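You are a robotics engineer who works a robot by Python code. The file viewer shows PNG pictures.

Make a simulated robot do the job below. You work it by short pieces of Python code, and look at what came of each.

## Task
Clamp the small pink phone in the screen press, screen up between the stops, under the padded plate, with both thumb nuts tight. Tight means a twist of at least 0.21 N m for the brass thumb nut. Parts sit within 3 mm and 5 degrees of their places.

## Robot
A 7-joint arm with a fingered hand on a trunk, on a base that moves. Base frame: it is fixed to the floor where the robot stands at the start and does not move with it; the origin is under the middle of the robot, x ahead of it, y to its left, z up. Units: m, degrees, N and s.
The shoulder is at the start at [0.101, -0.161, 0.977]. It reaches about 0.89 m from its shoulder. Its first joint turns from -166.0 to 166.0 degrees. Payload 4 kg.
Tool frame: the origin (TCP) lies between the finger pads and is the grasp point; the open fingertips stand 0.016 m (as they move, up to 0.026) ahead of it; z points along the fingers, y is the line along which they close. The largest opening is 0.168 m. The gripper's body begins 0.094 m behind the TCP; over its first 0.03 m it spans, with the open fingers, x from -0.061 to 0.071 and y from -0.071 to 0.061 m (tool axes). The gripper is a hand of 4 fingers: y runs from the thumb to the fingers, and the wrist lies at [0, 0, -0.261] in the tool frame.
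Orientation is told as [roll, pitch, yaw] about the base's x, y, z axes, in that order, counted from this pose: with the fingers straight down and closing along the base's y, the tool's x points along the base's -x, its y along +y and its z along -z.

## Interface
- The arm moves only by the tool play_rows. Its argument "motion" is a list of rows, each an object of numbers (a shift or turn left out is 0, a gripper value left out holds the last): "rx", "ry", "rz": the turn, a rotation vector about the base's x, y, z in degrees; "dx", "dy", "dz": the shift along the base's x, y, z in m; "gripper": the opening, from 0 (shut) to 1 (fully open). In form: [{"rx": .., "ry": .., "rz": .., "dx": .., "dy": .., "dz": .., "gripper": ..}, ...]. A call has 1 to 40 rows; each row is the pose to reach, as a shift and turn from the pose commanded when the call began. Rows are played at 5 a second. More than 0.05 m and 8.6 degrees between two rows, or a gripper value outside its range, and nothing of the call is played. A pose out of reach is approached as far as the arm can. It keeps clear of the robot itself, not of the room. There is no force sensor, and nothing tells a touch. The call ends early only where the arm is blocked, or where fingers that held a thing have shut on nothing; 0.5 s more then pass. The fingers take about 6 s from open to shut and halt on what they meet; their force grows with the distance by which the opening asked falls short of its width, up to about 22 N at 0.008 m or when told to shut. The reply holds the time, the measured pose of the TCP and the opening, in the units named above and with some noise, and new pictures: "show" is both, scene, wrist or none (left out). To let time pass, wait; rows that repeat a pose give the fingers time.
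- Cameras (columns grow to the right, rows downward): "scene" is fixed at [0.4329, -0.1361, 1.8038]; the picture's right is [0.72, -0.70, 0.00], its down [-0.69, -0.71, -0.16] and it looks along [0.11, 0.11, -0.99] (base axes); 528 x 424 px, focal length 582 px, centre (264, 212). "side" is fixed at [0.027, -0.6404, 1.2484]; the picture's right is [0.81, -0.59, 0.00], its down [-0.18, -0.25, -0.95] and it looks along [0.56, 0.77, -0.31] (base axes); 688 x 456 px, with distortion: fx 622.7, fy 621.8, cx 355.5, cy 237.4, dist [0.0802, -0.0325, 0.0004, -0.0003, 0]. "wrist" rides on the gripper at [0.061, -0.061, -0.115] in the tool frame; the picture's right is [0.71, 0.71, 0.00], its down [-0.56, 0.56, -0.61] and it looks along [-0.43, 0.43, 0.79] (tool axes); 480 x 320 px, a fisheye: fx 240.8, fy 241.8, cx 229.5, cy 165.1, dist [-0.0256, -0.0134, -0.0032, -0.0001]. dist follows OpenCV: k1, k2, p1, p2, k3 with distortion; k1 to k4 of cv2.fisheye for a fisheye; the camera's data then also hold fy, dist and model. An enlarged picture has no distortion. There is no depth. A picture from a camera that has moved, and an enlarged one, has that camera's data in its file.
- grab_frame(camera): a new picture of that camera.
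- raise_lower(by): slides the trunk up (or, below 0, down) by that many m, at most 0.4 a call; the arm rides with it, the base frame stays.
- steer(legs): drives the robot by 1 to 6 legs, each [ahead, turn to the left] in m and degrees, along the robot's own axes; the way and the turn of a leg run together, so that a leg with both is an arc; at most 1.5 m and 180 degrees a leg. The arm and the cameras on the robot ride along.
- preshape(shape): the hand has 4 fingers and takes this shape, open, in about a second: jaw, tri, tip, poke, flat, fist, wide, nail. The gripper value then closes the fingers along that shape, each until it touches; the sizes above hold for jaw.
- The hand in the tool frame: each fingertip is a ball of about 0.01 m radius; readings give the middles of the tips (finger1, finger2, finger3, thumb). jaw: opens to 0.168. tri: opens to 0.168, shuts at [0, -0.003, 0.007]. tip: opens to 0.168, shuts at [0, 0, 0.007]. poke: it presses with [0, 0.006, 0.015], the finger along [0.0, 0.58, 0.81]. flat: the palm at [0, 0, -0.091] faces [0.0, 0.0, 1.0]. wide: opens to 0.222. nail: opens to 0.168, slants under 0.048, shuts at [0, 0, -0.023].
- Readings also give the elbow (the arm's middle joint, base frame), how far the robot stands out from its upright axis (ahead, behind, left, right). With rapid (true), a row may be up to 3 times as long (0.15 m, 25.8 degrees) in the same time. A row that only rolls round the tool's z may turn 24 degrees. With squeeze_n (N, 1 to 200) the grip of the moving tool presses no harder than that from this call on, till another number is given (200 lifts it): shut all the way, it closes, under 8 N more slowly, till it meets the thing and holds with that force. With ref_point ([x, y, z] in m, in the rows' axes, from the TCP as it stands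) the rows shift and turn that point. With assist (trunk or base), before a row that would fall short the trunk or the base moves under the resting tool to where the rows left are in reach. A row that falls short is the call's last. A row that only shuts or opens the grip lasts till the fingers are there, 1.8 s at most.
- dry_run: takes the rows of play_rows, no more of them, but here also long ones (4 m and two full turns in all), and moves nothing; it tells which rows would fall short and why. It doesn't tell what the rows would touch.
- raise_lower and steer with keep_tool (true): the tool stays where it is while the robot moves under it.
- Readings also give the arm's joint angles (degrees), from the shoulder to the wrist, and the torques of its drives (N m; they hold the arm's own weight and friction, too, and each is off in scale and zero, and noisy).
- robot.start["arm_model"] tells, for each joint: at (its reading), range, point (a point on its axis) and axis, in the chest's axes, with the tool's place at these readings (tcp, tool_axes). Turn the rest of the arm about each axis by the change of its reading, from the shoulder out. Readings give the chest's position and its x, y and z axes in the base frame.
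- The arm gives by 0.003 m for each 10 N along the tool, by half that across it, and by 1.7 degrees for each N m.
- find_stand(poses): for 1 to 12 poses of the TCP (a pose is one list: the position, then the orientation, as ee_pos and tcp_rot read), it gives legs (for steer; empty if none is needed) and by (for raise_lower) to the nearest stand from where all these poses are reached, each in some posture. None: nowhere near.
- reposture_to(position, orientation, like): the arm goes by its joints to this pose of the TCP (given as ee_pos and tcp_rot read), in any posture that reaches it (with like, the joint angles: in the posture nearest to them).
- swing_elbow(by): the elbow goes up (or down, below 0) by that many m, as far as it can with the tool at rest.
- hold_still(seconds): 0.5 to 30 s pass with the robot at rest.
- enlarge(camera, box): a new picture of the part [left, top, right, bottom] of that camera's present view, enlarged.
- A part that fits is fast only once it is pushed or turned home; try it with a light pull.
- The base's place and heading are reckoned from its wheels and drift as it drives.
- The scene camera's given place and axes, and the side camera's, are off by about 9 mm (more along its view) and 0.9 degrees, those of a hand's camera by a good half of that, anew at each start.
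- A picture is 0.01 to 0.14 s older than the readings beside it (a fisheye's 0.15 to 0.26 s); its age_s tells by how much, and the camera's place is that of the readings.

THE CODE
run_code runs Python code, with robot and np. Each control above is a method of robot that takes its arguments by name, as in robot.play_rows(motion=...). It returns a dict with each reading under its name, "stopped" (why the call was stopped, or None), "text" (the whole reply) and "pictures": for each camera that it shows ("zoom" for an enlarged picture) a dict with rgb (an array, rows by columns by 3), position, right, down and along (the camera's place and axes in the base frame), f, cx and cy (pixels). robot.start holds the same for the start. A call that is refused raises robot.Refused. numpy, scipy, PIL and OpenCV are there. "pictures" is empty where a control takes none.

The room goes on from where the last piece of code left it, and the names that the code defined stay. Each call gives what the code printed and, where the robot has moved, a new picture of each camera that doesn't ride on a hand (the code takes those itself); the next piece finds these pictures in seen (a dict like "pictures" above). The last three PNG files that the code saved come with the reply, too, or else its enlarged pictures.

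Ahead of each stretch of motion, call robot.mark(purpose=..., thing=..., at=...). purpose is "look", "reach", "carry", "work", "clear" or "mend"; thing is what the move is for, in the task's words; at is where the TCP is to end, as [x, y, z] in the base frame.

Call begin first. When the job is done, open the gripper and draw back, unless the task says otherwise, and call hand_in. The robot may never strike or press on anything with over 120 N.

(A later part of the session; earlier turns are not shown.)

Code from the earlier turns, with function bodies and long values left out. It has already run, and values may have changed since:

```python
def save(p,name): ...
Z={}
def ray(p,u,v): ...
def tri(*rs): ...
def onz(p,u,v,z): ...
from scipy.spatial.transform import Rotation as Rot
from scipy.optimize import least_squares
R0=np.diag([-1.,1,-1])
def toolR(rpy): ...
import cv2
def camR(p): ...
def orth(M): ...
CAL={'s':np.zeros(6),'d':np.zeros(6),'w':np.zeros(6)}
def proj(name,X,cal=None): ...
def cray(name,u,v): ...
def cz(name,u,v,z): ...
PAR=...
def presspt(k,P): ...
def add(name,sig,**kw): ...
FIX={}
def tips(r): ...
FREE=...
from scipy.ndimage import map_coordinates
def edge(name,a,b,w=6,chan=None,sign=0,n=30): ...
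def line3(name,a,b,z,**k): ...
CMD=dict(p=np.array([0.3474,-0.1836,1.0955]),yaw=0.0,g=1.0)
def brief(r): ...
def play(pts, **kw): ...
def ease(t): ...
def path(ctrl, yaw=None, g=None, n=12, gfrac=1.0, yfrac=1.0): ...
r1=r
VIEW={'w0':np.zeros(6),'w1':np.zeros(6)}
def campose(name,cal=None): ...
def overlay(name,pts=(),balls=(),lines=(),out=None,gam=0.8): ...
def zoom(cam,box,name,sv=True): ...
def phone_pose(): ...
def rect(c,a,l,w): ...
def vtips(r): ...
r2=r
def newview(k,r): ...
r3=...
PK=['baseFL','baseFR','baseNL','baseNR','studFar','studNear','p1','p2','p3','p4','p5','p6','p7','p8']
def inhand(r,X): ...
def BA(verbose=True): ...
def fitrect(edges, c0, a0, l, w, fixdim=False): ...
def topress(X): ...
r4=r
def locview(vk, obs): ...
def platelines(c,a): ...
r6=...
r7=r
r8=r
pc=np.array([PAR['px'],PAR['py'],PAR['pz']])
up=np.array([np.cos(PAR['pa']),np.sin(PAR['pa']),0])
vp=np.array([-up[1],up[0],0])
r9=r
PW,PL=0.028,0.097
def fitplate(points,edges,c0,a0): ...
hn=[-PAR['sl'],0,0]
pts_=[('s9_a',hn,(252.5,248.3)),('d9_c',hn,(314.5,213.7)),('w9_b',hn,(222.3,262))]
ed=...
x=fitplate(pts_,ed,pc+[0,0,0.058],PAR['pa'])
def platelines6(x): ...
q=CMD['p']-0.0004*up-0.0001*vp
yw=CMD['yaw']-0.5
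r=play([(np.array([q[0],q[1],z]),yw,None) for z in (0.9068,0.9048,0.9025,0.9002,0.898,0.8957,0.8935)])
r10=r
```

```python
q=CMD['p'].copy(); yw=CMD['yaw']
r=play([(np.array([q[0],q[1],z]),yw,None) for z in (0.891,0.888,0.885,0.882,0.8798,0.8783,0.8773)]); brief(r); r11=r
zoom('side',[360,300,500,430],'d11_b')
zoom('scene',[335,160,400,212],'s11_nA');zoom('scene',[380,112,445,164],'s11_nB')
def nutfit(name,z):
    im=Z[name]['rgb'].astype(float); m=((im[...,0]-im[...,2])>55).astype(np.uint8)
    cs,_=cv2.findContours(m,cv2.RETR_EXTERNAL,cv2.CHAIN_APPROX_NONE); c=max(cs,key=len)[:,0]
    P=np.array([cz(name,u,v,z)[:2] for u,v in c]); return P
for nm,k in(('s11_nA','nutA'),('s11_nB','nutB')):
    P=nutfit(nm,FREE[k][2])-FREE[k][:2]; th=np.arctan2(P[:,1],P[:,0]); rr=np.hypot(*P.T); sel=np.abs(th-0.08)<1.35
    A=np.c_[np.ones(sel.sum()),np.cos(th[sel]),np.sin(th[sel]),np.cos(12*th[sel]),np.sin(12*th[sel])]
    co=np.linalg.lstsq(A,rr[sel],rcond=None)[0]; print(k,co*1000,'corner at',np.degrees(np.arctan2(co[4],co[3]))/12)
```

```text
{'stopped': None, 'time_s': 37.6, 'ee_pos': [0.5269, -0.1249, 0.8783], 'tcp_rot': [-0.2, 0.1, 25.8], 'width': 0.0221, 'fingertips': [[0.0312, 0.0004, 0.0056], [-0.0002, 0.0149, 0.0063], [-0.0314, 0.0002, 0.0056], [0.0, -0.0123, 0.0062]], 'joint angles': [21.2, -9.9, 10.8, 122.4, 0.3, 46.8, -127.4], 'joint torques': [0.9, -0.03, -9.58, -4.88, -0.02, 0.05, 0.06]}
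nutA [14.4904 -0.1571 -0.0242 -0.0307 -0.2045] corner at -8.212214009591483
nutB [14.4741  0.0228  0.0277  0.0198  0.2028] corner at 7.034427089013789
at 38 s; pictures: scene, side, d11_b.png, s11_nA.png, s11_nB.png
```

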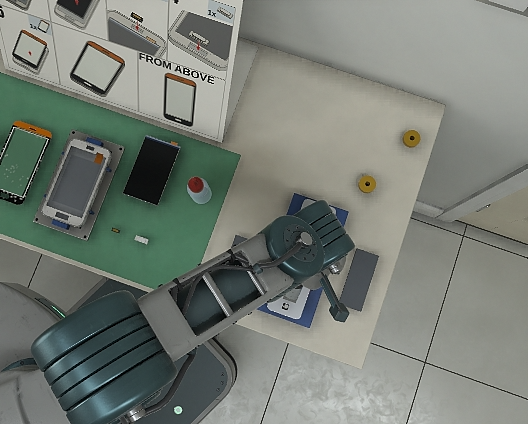

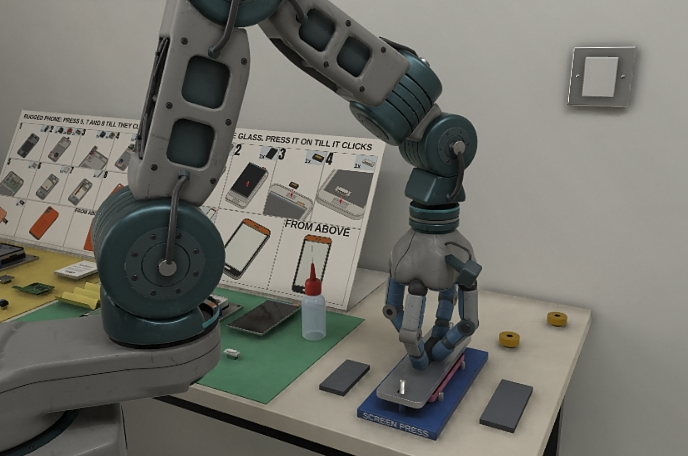

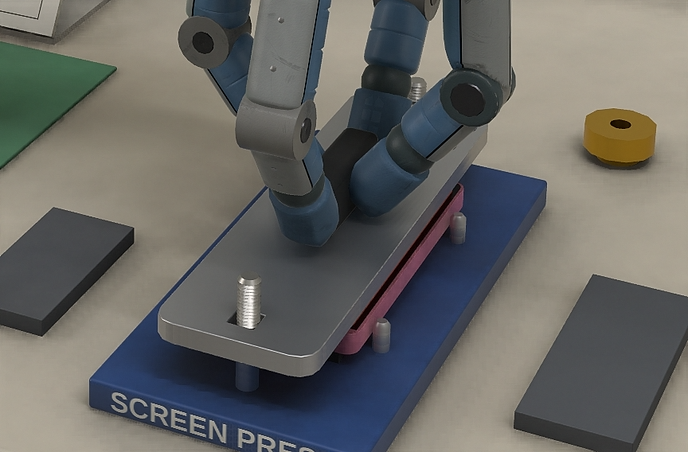

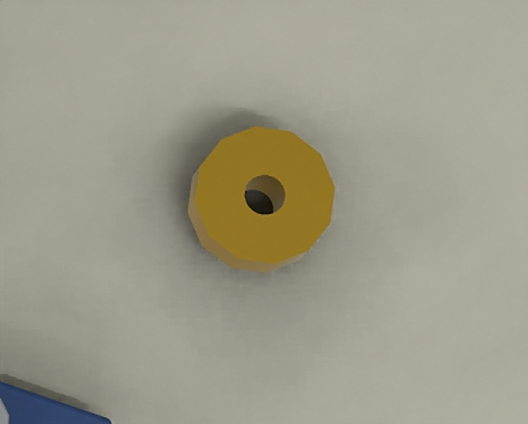

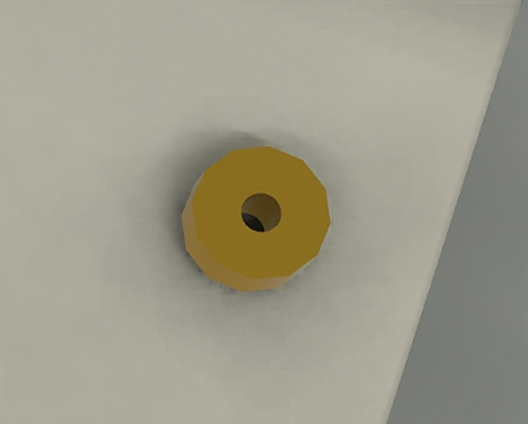

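```python
q=CMD['p'].copy()
robot.mark(purpose='clear',thing='padded plate',at=list(q+[0,0,0.03]))
r=play([(q,CMD['yaw'],0.37)]); brief(r)
nA=FREE['nutA']; hov=np.array([nA[0]+0.0015,nA[1],0.862])
robot.mark(purpose='reach',thing='brass thumb nut',at=[hov[0],hov[1],0.838])
pts=path([q+[0,0,0.04],q+[0,0,0.07],hov+[-0.01,0,0.075],hov+[0,0,0.03],hov],yaw=6.8,n=18)
pts=[(p,y,0.37-0.11*np.clip((i-4)/7,0,1)) for i,(p,y,g) in enumerate(pts)]
r=play(pts); brief(r); r12=r; newview('w12',r12)
def nutlines(top,R=np.eye(3),a0=0):
    c=lambda r,z,n=12,a=0:[top+R@[r*np.cos(t+a),r*np.sin(t+a),z] for t in np.linspace(0,2*np.pi,n+1)]
    return [c(0.0149,0,12,a0),c(0.0042,0,24),c(0.0149,-0.011,12,a0),c(0.010,-0.0155,24)]
zoom('side',[465,295,555,360],'d12_a',0);zoom('wrist',[170,100,300,240],'w12_a',0);zoom('side',[350,320,500,440],'d12_b')
B=[(x,0.01) for x in tips(r12)]
overlay('d12_a',lines=nutlines(nA,a0=np.radians(-8.2)),balls=B);overlay('w12_a',lines=nutlines(nA,a0=np.radians(-8.2)),balls=B)
```

```text
{'stopped': None, 'time_s': 39.1, 'ee_pos': [0.527, -0.1248, 0.8782], 'tcp_rot': [-0.1, 0.2, 25.8], 'width': 0.0622, 'fingertips': [[0.0408, 0.0008, 0.0064], [0.0002, 0.0402, 0.0067], [-0.0407, -0.0008, 0.0071], [-0.0003, -0.0408, 0.0071]], 'joint angles': [21.2, -9.9, 10.9, 122.3, 0.3, 46.8, -127.4], 'joint torques': [0.74, -0.06, -8.79, -4.79, 0.05, 0.04, 0.04]}
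{'stopped': None, 'time_s': 42.9, 'ee_pos': [0.699, -0.1107, 0.8614], 'tcp_rot': [0.2, 0.1, 7.0], 'width': 0.0417, 'fingertips': [[0.0313, -0.0004, 0.007], [0.0002, 0.0313, 0.0074], [-0.0312, -0.0004, 0.0072], [-0.0005, -0.0322, 0.0071]], 'joint angles': [13.0, -4.3, 44.8, 71.7, -0.3, 63.6, -105.5], 'joint torques': [0.26, -0.21, -15.04, -5.88, -0.03, -0.05, 0.1]}
at 43 s; pictures: scene, side, d12_b.png, d12_a.png, w12_a.png
```

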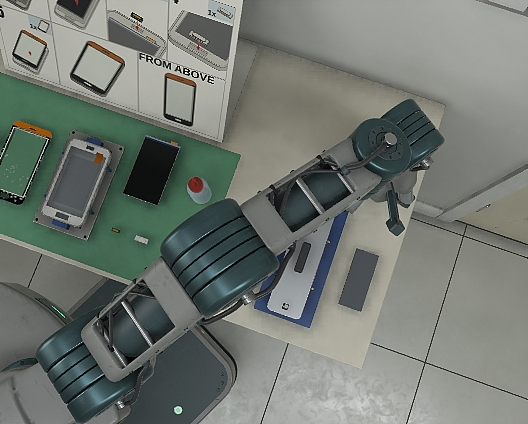

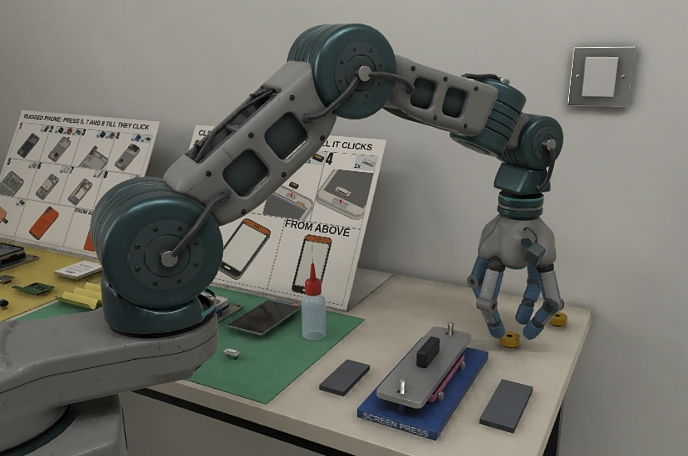

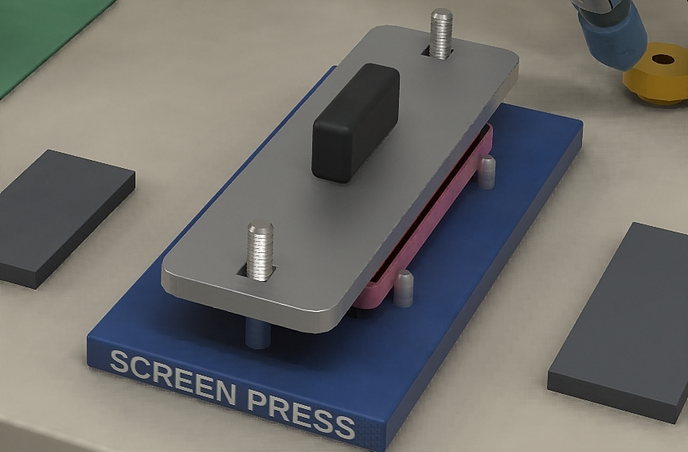

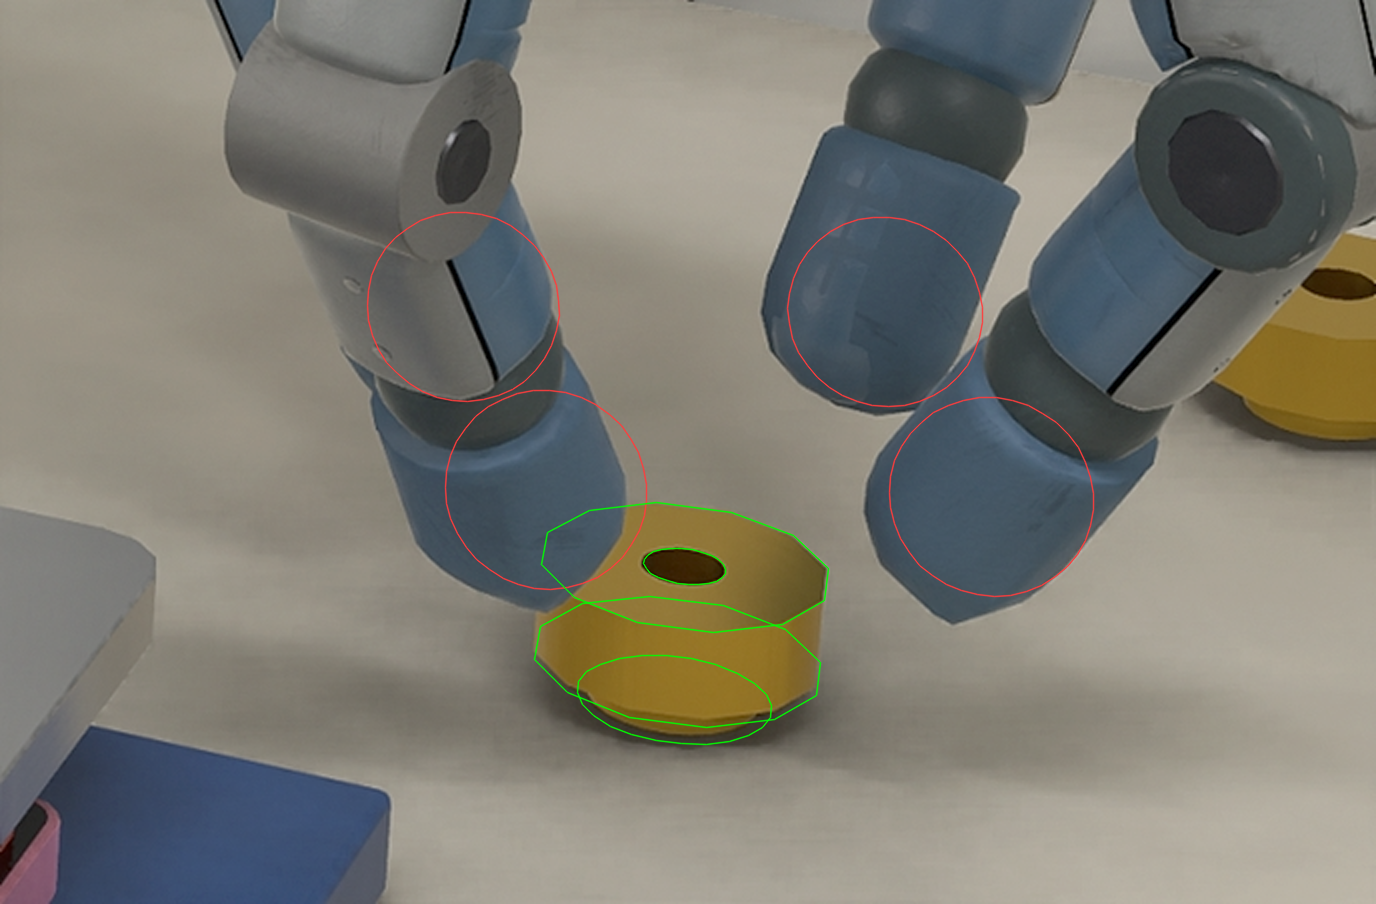

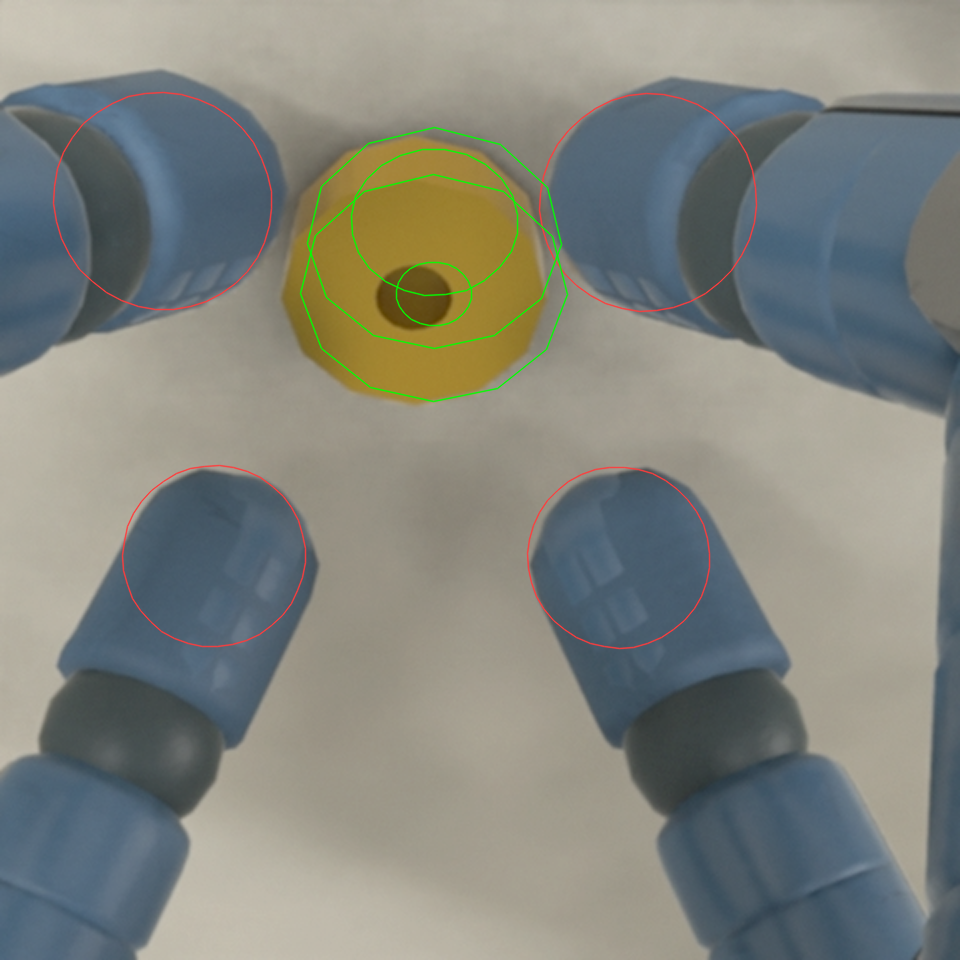

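```python
t=tips(r12)
for i in range(4): FIX['t12_%d'%i]=t[i]
pp=proj('w12_a',t)
add('w12_a',1.5,**{'t12_%d'%i:pp[i]+[5,0] for i in range(4)})
add('w12_a',1,nutA=(207,148.5))
pp=proj('d12_a',t); add('d12_a',3,t12_0=pp[0]+[-12,6],t12_2=pp[2]+[-11,5],t12_3=pp[3]+[-11,7])
add('w9_a',1,p8=(238,142.5),p4=(141,244),nutA=(15,311.5)); add('w9_b',1.3,baseNR=(120,7))
add('w7_a',0.8,holeL=(369,148.5))
BA()
nA=FREE['nutA']; tgt=nA-VIEW['w12'][:3]+(CMD['p']-np.array(r12['ee_pos']))*0.5; tgt[2]=nA[2]-VIEW['w12'][2]+0.0045; print(tgt)
robot.mark(purpose='reach',thing='brass thumb nut',at=list(tgt))
r=play(path([[tgt[0],tgt[1],0.857],[tgt[0],tgt[1],0.85],tgt],n=6)); brief(r); r13=r; newview('w13',r13)
zoom('side',[465,300,555,365],'d13_a',0);zoom('wrist',[170,100,300,240],'w13_a',0)
B=[(x,0.01) for x in tips(r13)]
overlay('d13_a',lines=nutlines(nA,a0=np.radians(-8.2)),balls=B);overlay('w13_a',lines=nutlines(nA,a0=np.radians(-8.2)),balls=B)
```

```text
d2_a t2_3 [-8.726  -4.8976]
d6_a t6_0 [-9.5753  1.0431]
d_p2 baseNR [-3.9785 -0.2451]
w2_a t2_3 [4.4327 4.726 ]
w6_a t6_2 [ 2.4511 -5.3209]
cost 65.80289376476905 342
s [ 0.0022  0.0001 -0.0128] [-0.0005 -0.4392  0.2114]
d [ 0.0027 -0.0018  0.0013] [0.0883 0.1295 0.1555]
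w [ 0.0011 -0.0012 -0.0086] [ 0.1023 -0.1433  0.0309]
w0 [ 0.0016  0.0004 -0.0006] [ 0.117  -0.0296 -0.0268]
w1 [ 0.0005 -0.0001  0.0009] [-0.0036 -0.0822 -0.0214]
w2 [ 0.0003  0.0001 -0.0001] [-0.0236 -0.0062  0.0479]
w3 [-0.0003 -0.0004  0.0013] [-0.0311  0.0024 -0.0822]
w4 [0. 0. 0.] [-0. -0.  0.]
w6 [-0.0012 -0.0002 -0.0001] [0.0599 0.1019 0.0709]
w7 [-0.0003 -0.0004 -0.0002] [-0.0049 -0.0013  0.0084]
w8 [-0. -0. -0.] [ 0. -0.  0.]
w9 [ 0.0003 -0.0003 -0.0005] [ 0.0098 -0.0236 -0.0295]
w12 [-0.0011  0.001  -0.0008] [-0.0008 -0.0101 -0.0007]
{'px': 0.5265, 'py': -0.1231, 'pz': 0.8316, 'pa': 0.4578, 'bl': 0.1035, 'bw': 0.0492, 'sl': 0.0832, 'sh': 0.0425, 'ph': 0.0117, 'a1': 0.0417, 'b1': 0.0323, 'a2': 0.0639, 'b2': 0.0139, 'dl': 0.0573, 'dw': 0.0226, 'dh': 0.0063, 'bh': 0.0108} 26.228800818030244 sd [0.0006 0.0006 0.0007 0.0022]
{'nutA': array([ 0.6984, -0.1103,  0.8352]), 'nutB': array([ 0.8118, -0.1076,  0.8352]), 'holeL': array([0.686 , 0.0776, 0.8323]), 'holeR': array([ 0.7863, -0.0559,  0.8323]), 'b1': array([ 0.4006, -0.055 ,  0.835 ]), 'b2': array([ 0.4078, -0.0675,  0.835 ]), 'b3': array([ 0.4151, -0.0799,  0.835 ])}
[ 0.6995 -0.1108  0.8405]
{'stopped': None, 'time_s': 44.4, 'ee_pos': [0.6995, -0.1127, 0.8414], 'tcp_rot': [0.2, 0.0, 7.0], 'width': 0.0417, 'fingertips': [[0.0313, -0.0004, 0.007], [0.0002, 0.0313, 0.0074], [-0.0312, -0.0004, 0.0072], [-0.0005, -0.0322, 0.0071]], 'joint angles': [13.2, -4.3, 46.8, 72.4, -0.2, 60.8, -105.7], 'joint torques': [0.81, -0.04, -15.15, -5.42, -0.01, -0.06, 0.06]}
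at 44 s; pictures: scene, side, d13_a.png, w13_a.png
```

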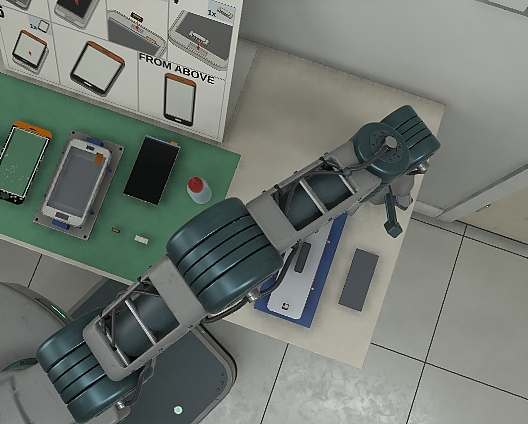

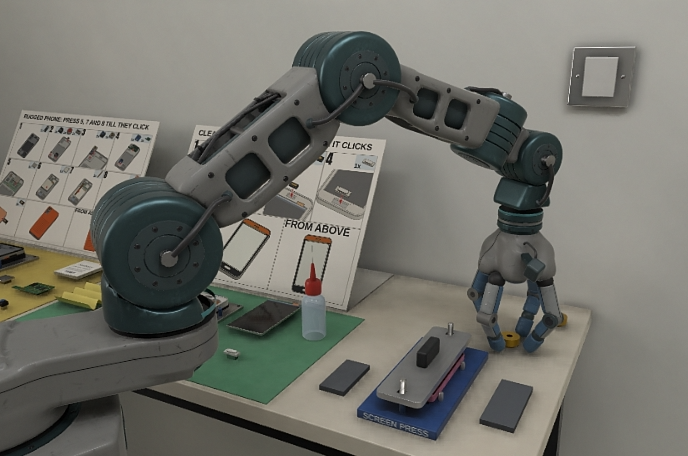

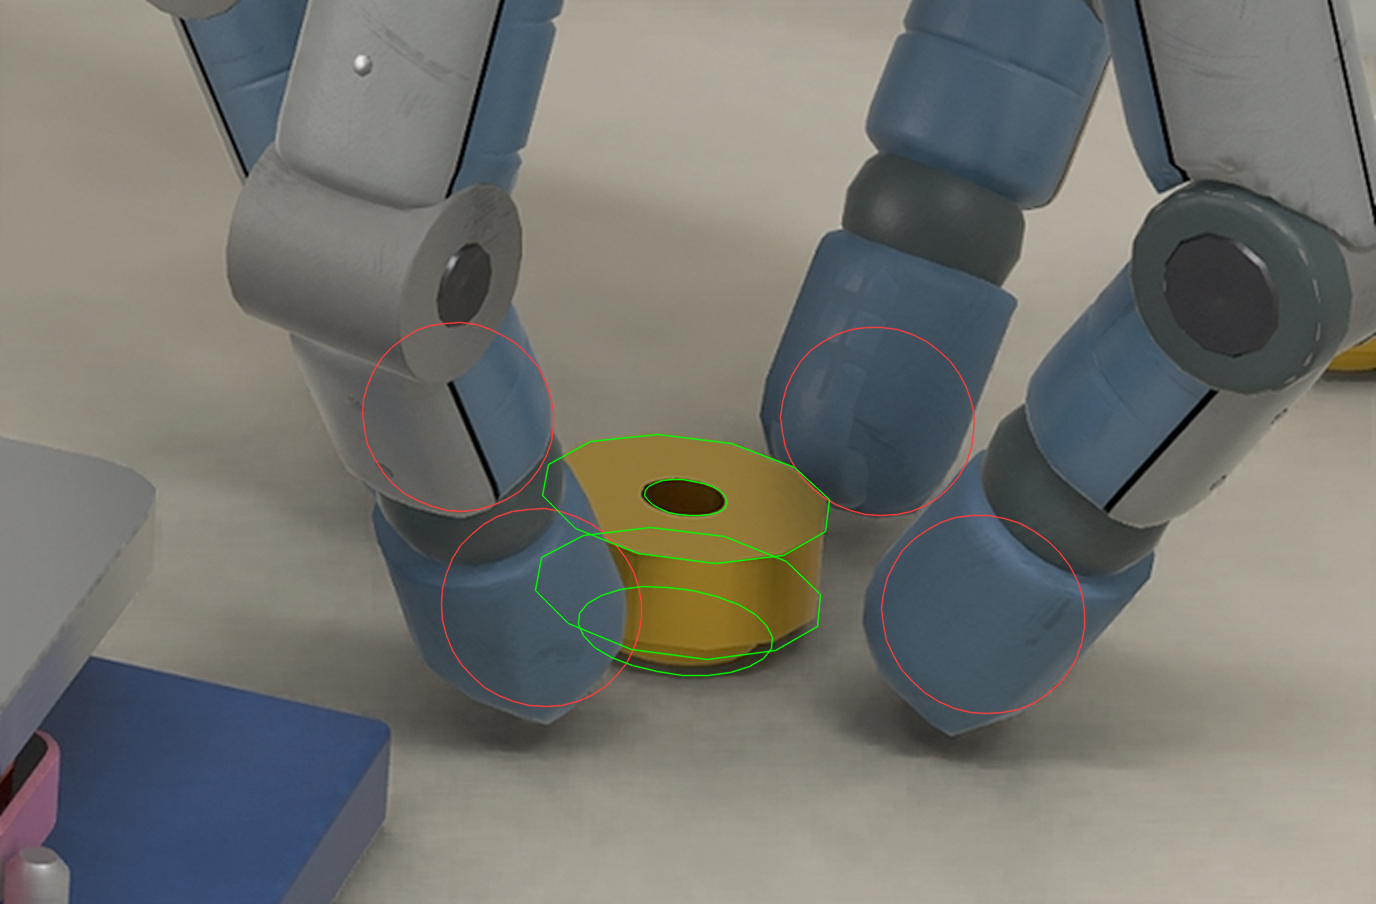

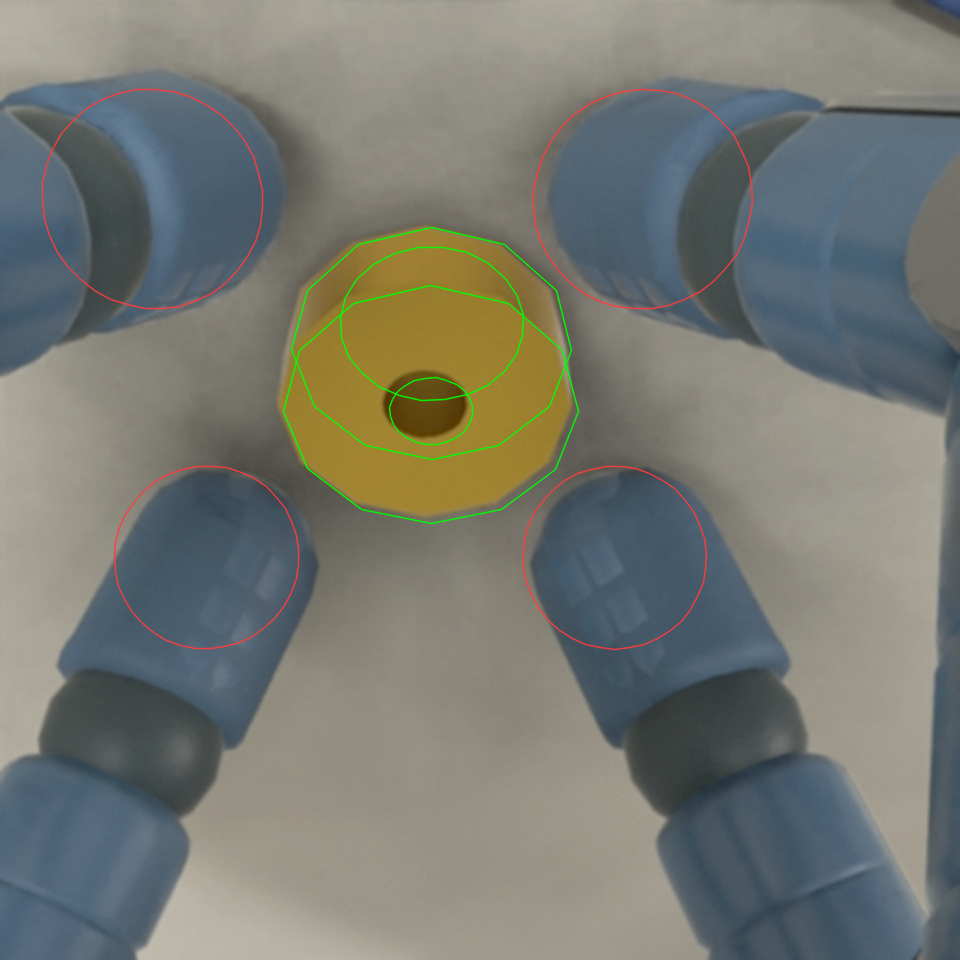

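```python
Rc_t=orth(np.array([[0.7071,0.7071,0],[-0.5575,0.5575,-0.615],[-0.435,0.435,0.7885]]).T)
def tcp_from_cam(name):
    p=Z[name]; Rt=orth(camR(p))@Rc_t.T
    return np.array(p['position'])-Rt@np.array([0.061,-0.061,-0.115]),Rt
for nm,rr in(('w0_press',robot.start),('w1_a',r1),('w2_a',r2),('w3_a',r3),('w4_a',r4),('w6_a',r6),('w7_a',r7),('w8_a',r8),('w9_a',r9),('w10_a',r10),('w12_a',r12),('w13_a',r13)):
    c_,Rt=tcp_from_cam(nm); print(nm,c_-rr['ee_pos'],Rot.from_matrix(Rt@R0).as_euler('xyz',degrees=True)-rr['tcp_rot'])
q=CMD['p']-[0,0,0.0013]
r=play([(q,CMD['yaw'],0.23),(q,CMD['yaw'],0.0)],squeeze_n=12); brief(r); r14=r; newview('w14',r14)
zoom('side',[465,300,555,365],'d14_a',0);zoom('wrist',[170,100,300,240],'w14_a',0)
B=[(x,0.01) for x in tips(r14)]
overlay('d14_a',lines=nutlines(nA,a0=np.radians(-8.2))[:2]);overlay('w14_a',lines=nutlines(nA,a0=np.radians(-8.2))[:2])
```

```text
w0_press [-0.0014 -0.0013 -0.001 ] [ 0.0547 -0.0197  0.1067]
w1_a [-0.0011 -0.0014 -0.0029] [-0.1687  0.0691 -0.036 ]
w2_a [-0.0009 -0.0012  0.    ] [-0.05    0.0945 -0.0115]
w3_a [-0.0011 -0.0008 -0.001 ] [-0.0645  0.0095  0.1147]
w4_a [-0.0003 -0.0003 -0.0013] [-0.1718  0.1068  0.108 ]
w6_a [ 0.0002 -0.0001  0.0009] [-0.1014 -0.0501 -0.0586]
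w7_a [-0.0009  0.0012  0.0013] [-0.0995  0.0237 -0.0025]
w8_a [-0.0009  0.0012  0.0013] [-0.1267  0.0325  0.0126]
w9_a [-0.0026 -0.0008  0.0007] [0.0319 0.0597 0.0239]
w10_a [-0.001  -0.0003 -0.001 ] [-0.1499  0.1338 -0.0503]
w12_a [-0.0016 -0.0001  0.0001] [-0.1386 -0.0423  0.039 ]
w13_a [-0.0021  0.0015 -0.0011] [-0.1124  0.033  -0.0021]
{'stopped': None, 'time_s': 46.0, 'ee_pos': [0.6999, -0.1115, 0.8396], 'tcp_rot': [0.2, 0.0, 7.0], 'width': 0.025, 'fingertips': [[0.0207, 0.0, 0.0062], [0.0004, 0.022, 0.0058], [-0.021, 0.0004, 0.0052], [0.0001, -0.0201, 0.0064]], 'joint angles': [13.2, -4.3, 47.0, 72.5, -0.2, 60.6, -105.7], 'joint torques': [0.75, -0.2, -15.64, -5.82, 0.05, 0.05, 0.05]}
at 46 s; pictures: scene, side, d14_a.png, w14_a.png
```

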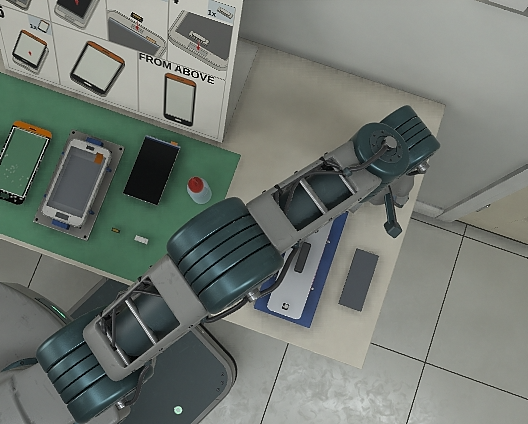

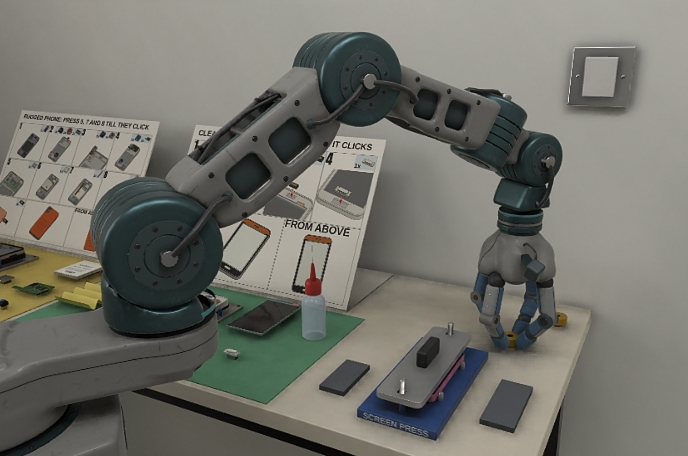

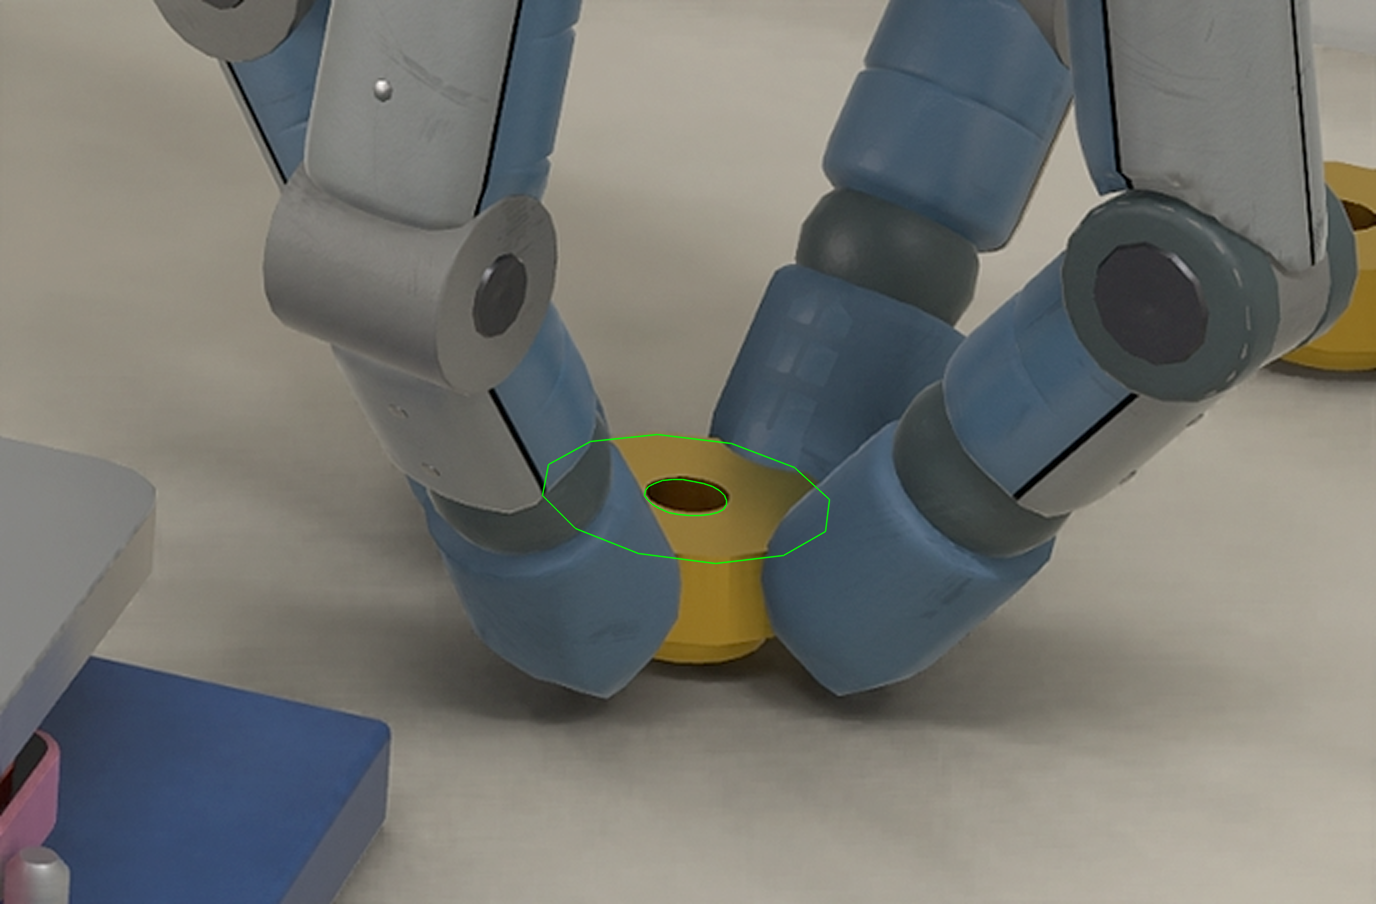

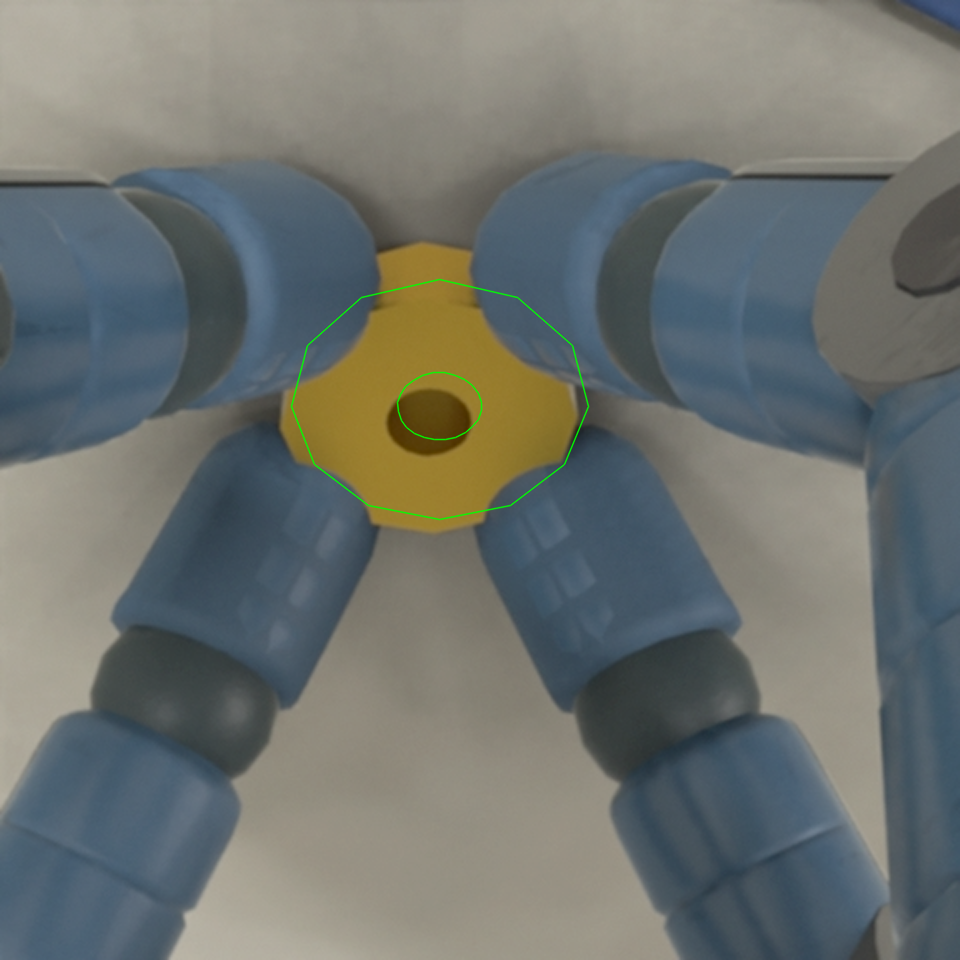

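```python
sN=presspt('studNear',PAR); sF=presspt('studFar',PAR); PP=[presspt(k,PAR) for k in PK]
hov=np.array([sN[0],sN[1],0.8985]); p0=CMD['p'].copy()
robot.mark(purpose='carry',thing='brass thumb nut',at=[hov[0],hov[1],0.891])
r=play(path([p0+[0,0,0.08],p0+[-0.02,-0.01,0.13],hov+[0.02,0,0.04],hov+[0,0,0.025],hov],yaw=4,n=20)); brief(r); r15=r; newview('w15',r15)
zoom('side',[365,340,445,410],'d15_a');zoom('wrist',[170,80,300,220],'w15_a');zoom('wrist',[110,10,360,270],'w15_b')
print(proj('d15_a',sN),proj('w15_a',sN))
```

```text
{'stopped': None, 'time_s': 50.3, 'ee_pos': [0.4513, -0.1594, 0.8977], 'tcp_rot': [0.0, 0.0, 4.1], 'width': 0.0239, 'fingertips': [[0.0207, 0.0, 0.0062], [0.0004, 0.022, 0.0058], [-0.021, 0.0004, 0.0052], [0.0001, -0.0201, 0.0064]], 'joint angles': [24.0, -3.0, -3.8, 135.1, 0.0, 48.8, -115.1], 'joint torques': [0.65, -0.07, -6.18, -4.98, 0.09, -0.01, 0.05]}
[331.2459 250.3809] [212.4071 225.3018]
at 50 s; pictures: scene, side, d15_a.png, w15_a.png, w15_b.png
```

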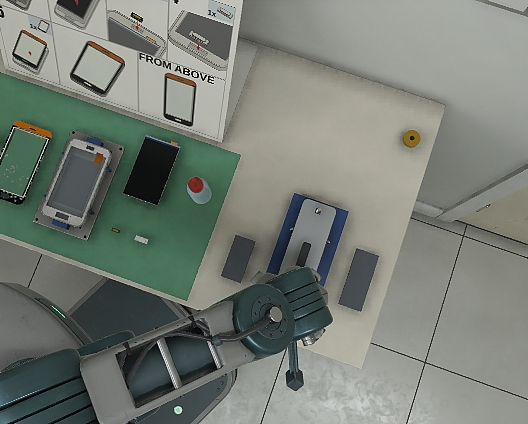

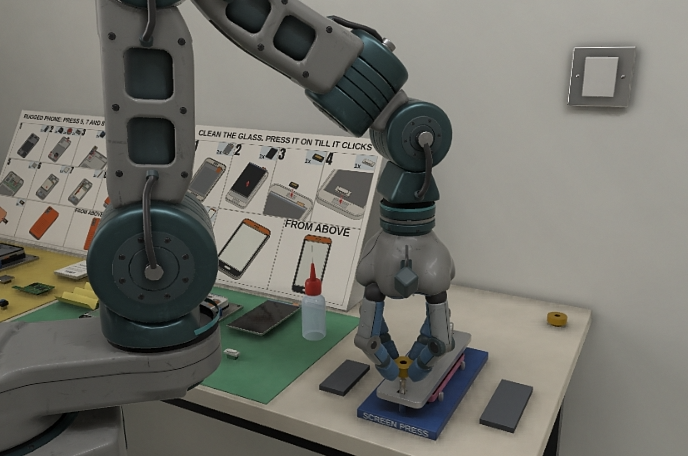

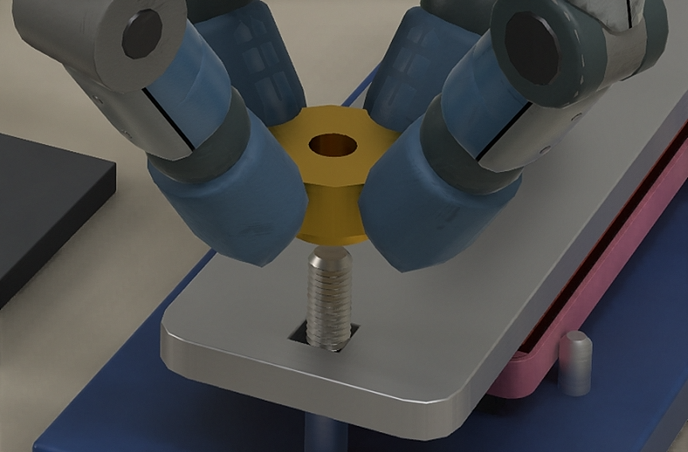

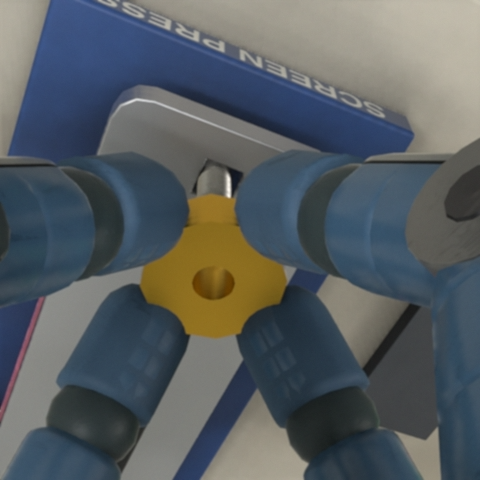

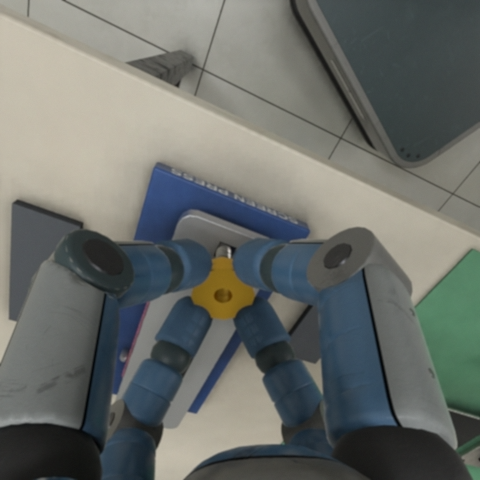

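```python
def blob(name,uv,rad,dark=True,thr=None):
    im=Z[name]['rgb'].astype(float)[...,0]; yy,xx=np.mgrid[:im.shape[0],:im.shape[1]]
    pts=[]
    for a in np.linspace(0,2*np.pi,48,endpoint=False):
        s=np.linspace(0.7,1.3,49); X=uv[0]+s*rad[0]*np.cos(a);Y=uv[1]+s*rad[1]*np.sin(a)
        g=np.convolve(np.gradient(map_coordinates(im,[Y,X],order=1)),np.ones(5),'same'); i=np.argmax(g); pts.append((X[i],Y[i]))
    pts=np.array(pts)
    f=lambda q:(np.hypot((pts[:,0]-q[0])/q[2],(pts[:,1]-q[1])/q[3])-1)*q[3]
    return least_squares(f,[*uv,*rad],loss='cauchy',f_scale=0.5).x
def locview2(vk,pts,lines):
    def res(e):
        cal={**CAL,**VIEW,vk:e}; r=[]
        for n,X,uv in pts: r+=list(proj(n,X,cal)-np.array(uv))
        for n,A,B,pq in lines:
            a,b=proj(n,[A,B],cal);t=(b-a)/np.linalg.norm(b-a); r+=[2*(t[0]*(p-a)[1]-t[1]*(p-a)[0]) for p in pq]
        return np.r_[r,e[:3]/VS[0],e[3:5]/np.radians(0.12),e[5]/np.radians(VS[1])]
    s=least_squares(res,np.zeros(6),x_scale=0.001); VIEW[vk]=s.x; print(vk,s.x[:3],np.degrees(s.x[3:]),'res',np.round(s.fun[:-6],1))
VS=[0.0015,0.2]
P_=lambda k:presspt(k,PAR)
locview2('w15',[('w15_b',P_('baseNR'),(153,170)),('w15_a',P_('baseNL'),(415,136)),('w15_b',P_('p4'),(122,359))],
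 [('w15_b',P_('baseNR'),P_('baseFR'),edge('w15_b',(151,178),(133,236),w=3)),('w15_b',P_('baseNL'),P_('baseFL'),edge('w15_b',(243,350),(200,408),w=3)),('w15_a',P_('baseNR'),P_('baseFR'),edge('w15_a',(45,10),(10,145),w=4))])
a=blob('w15_a',(213.5,283),(21,17));b=blob('d15_a',(333,145),(24,12));print(a,b)
x,e=tri(cray('w15_a',*a[:2]),cray('d15_a',*b[:2])); print(x,e,x-sN)
def cam_tcp(name):
    c_,Rt=tcp_from_cam(name); return c_+VIEW[name.split('_')[0]][:3],Rt
c_,Rt=cam_tcp('w15_a'); print('in hand',(x-c_)@Rt, c_-sN, CMD['p']-sN)
print(cz('d15_a',*b[:2],0.8352+0.0003+(0.8985-0.8392))-sN, cz('w15_a',*a[:2],0.8352+0.0003+(0.8985-0.8392))-sN)
```

```text
w15 [ 0.0006  0.0006 -0.0004] [ 0.0509 -0.0924 -0.054 ] res [ 0.3 -2.7  0.5  1.5 -0.2  2.   0.6  0.2 -8.1  5.9  0.5 -0.3]
[213.0065 282.637   21.1237  16.8041] [332.5998 144.7829  24.1962  11.7733]
[ 0.4523 -0.159   0.8946] [np.float64(9.246987397089187e-06), np.float64(9.246987396933353e-06)] [0.0005 0.0009 0.0205]
in hand [-0.0009 -0.      0.0027] [-0.0004  0.0008  0.0233] [0.     0.     0.0244]
[0.0003 0.0006 0.0207] [0.0004 0.0008 0.0207]
at 50 s; pictures: none, as the robot has not moved
```

```python
q=CMD['p']-[0.0004,0.0007,0]
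robot.mark(purpose='carry',thing='brass thumb nut',at=[q[0],q[1],0.8895])
r=play([(np.array([q[0],q[1],z]),4,None) for z in (0.897,0.895,0.8933,0.8918,0.8905,0.8895)]); brief(r); r16=r
zoom('side',[365,340,445,410],'d16_a');zoom('wrist',[170,80,300,220],'w16_a')
b=blob('d16_a',(331,188),(24,12)); print(b,tri(cray('d16_a',*b[:2]),(sN,np.array([0,0,1.])))[0]-sN)
```

```text
{'stopped': None, 'time_s': 51.8, 'ee_pos': [0.4502, -0.162, 0.8899], 'tcp_rot': [0.0, 0.0, 4.1], 'width': 0.0239, 'fingertips': [[0.0207, 0.0, 0.0062], [0.0004, 0.022, 0.0058], [-0.021, 0.0004, 0.0052], [0.0001, -0.0201, 0.0064]], 'joint angles': [24.2, -3.0, -2.4, 135.9, 0.0, 46.7, -115.3], 'joint torques': [0.44, -0.22, -6.25, -4.84, 0.06, 0.0, 0.07]}
[333.2077 188.5437  23.2516  11.3846] [ 0.     -0.      0.0124]
at 52 s; pictures: scene, side, d16_a.png, w16_a.png
```

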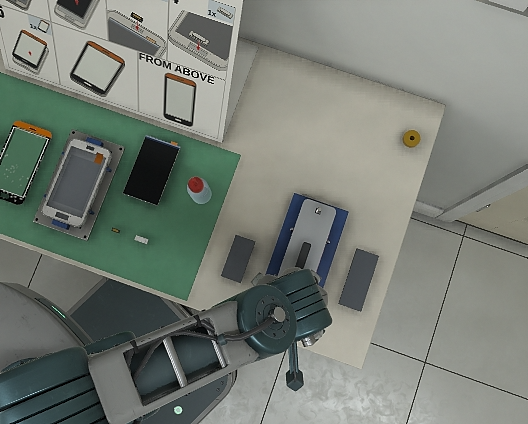

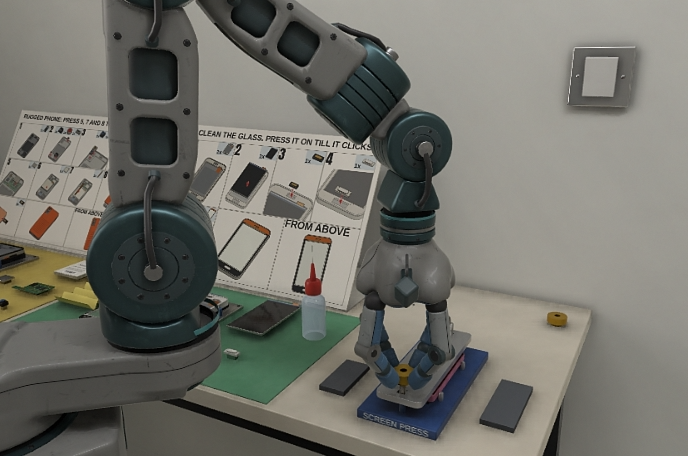

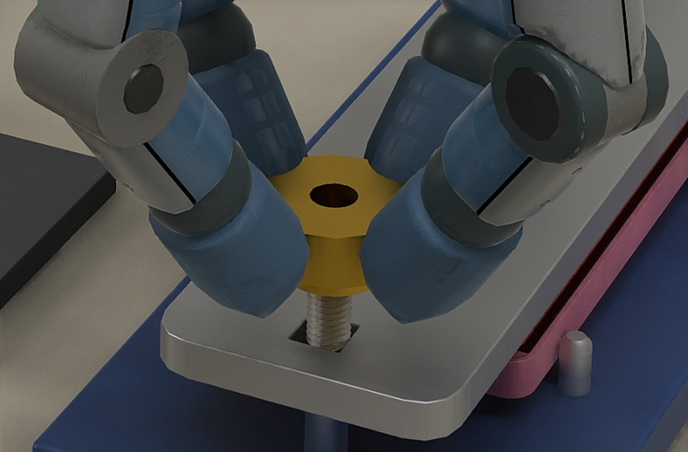

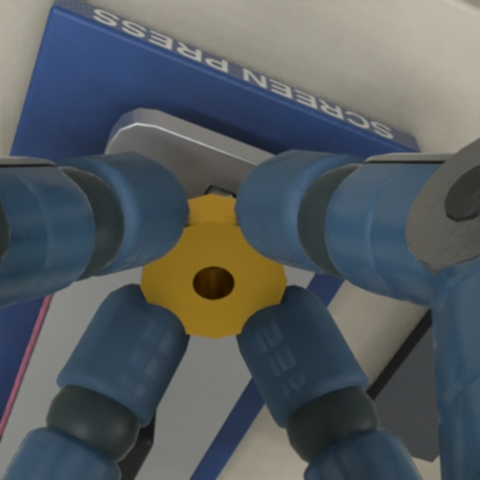

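```python
def hole(name,uv,win=45):
    im=Z[name]['rgb'].astype(float); u0,v0=int(uv[0]),int(uv[1])
    sub=im[max(0,v0-win):v0+win,max(0,u0-win):u0+win]
    brass=((sub[...,0]-sub[...,2])>45); lev=np.median(sub[...,0][brass])
    m=(np.abs(sub-np.median(sub[brass],0)).sum(2)>0.38*lev).astype(np.uint8)
    m=cv2.morphologyEx(m,cv2.MORPH_CLOSE,np.ones((5,5),np.uint8))
    cs,_=cv2.findContours(m,cv2.RETR_EXTERNAL,cv2.CHAIN_APPROX_NONE)
    cs=[c for c in cs if len(c)>40 and c.min()>0 and c[:,0,0].max()<m.shape[1]-1 and c[:,0,1].max()<m.shape[0]-1]
    if not cs: return None
    c=cv2.convexHull(max(cs,key=cv2.contourArea)); M=cv2.moments(c)
    return np.array([M['m10']/M['m00']+max(0,u0-win),M['m01']/M['m00']+max(0,v0-win)])
def nut_h(name,s,h):
    uv=hole(name,proj(name,s+[0,0,h]))
    if uv is None: print('no hole'); return
    o,d=cray(name,*uv); x,e=tri((o,d),(s,np.array([0,0,1.]))); y=o+d*((x-o)@d)
    print('hole',uv,'rel stud top',y-s); return y-s
nut_h('d16_a',sN,0.011)
q=CMD['p'].copy()
robot.mark(purpose='work',thing='brass thumb nut',at=[q[0],q[1],0.887])
r=play([(np.array([q[0],q[1],z]),4,None) for z in (0.8886,0.8877,0.887)]); brief(r); r17=r
zoom('side',[365,340,445,410],'d17_a');zoom('wrist',[170,80,300,220],'w17_a')
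nut_h('d17_a',sN,0.01); print(hole('w16_a',(213,283)),hole('w17_a',(213,283)))
```

```text
hole [333.5117 195.2236] rel stud top [ 0.0001 -0.0001  0.0111]
{'stopped': None, 'time_s': 52.6, 'ee_pos': [0.4516, -0.1607, 0.8866], 'tcp_rot': [0.0, 0.0, 4.1], 'width': 0.0239, 'fingertips': [[0.0207, 0.0, 0.0062], [0.0004, 0.022, 0.0058], [-0.021, 0.0004, 0.0052], [0.0001, -0.0201, 0.0064]], 'joint angles': [24.2, -3.0, -2.1, 136.0, 0.0, 46.1, -115.3], 'joint torques': [0.63, -0.05, -6.27, -4.74, 0.04, -0.02, 0.07]}
hole [333.4511 206.5343] rel stud top [ 0.0002 -0.0001  0.0088]
[213.1725 282.6318] [213.1078 282.6185]
at 53 s; pictures: scene, side, d17_a.png, w17_a.png
```

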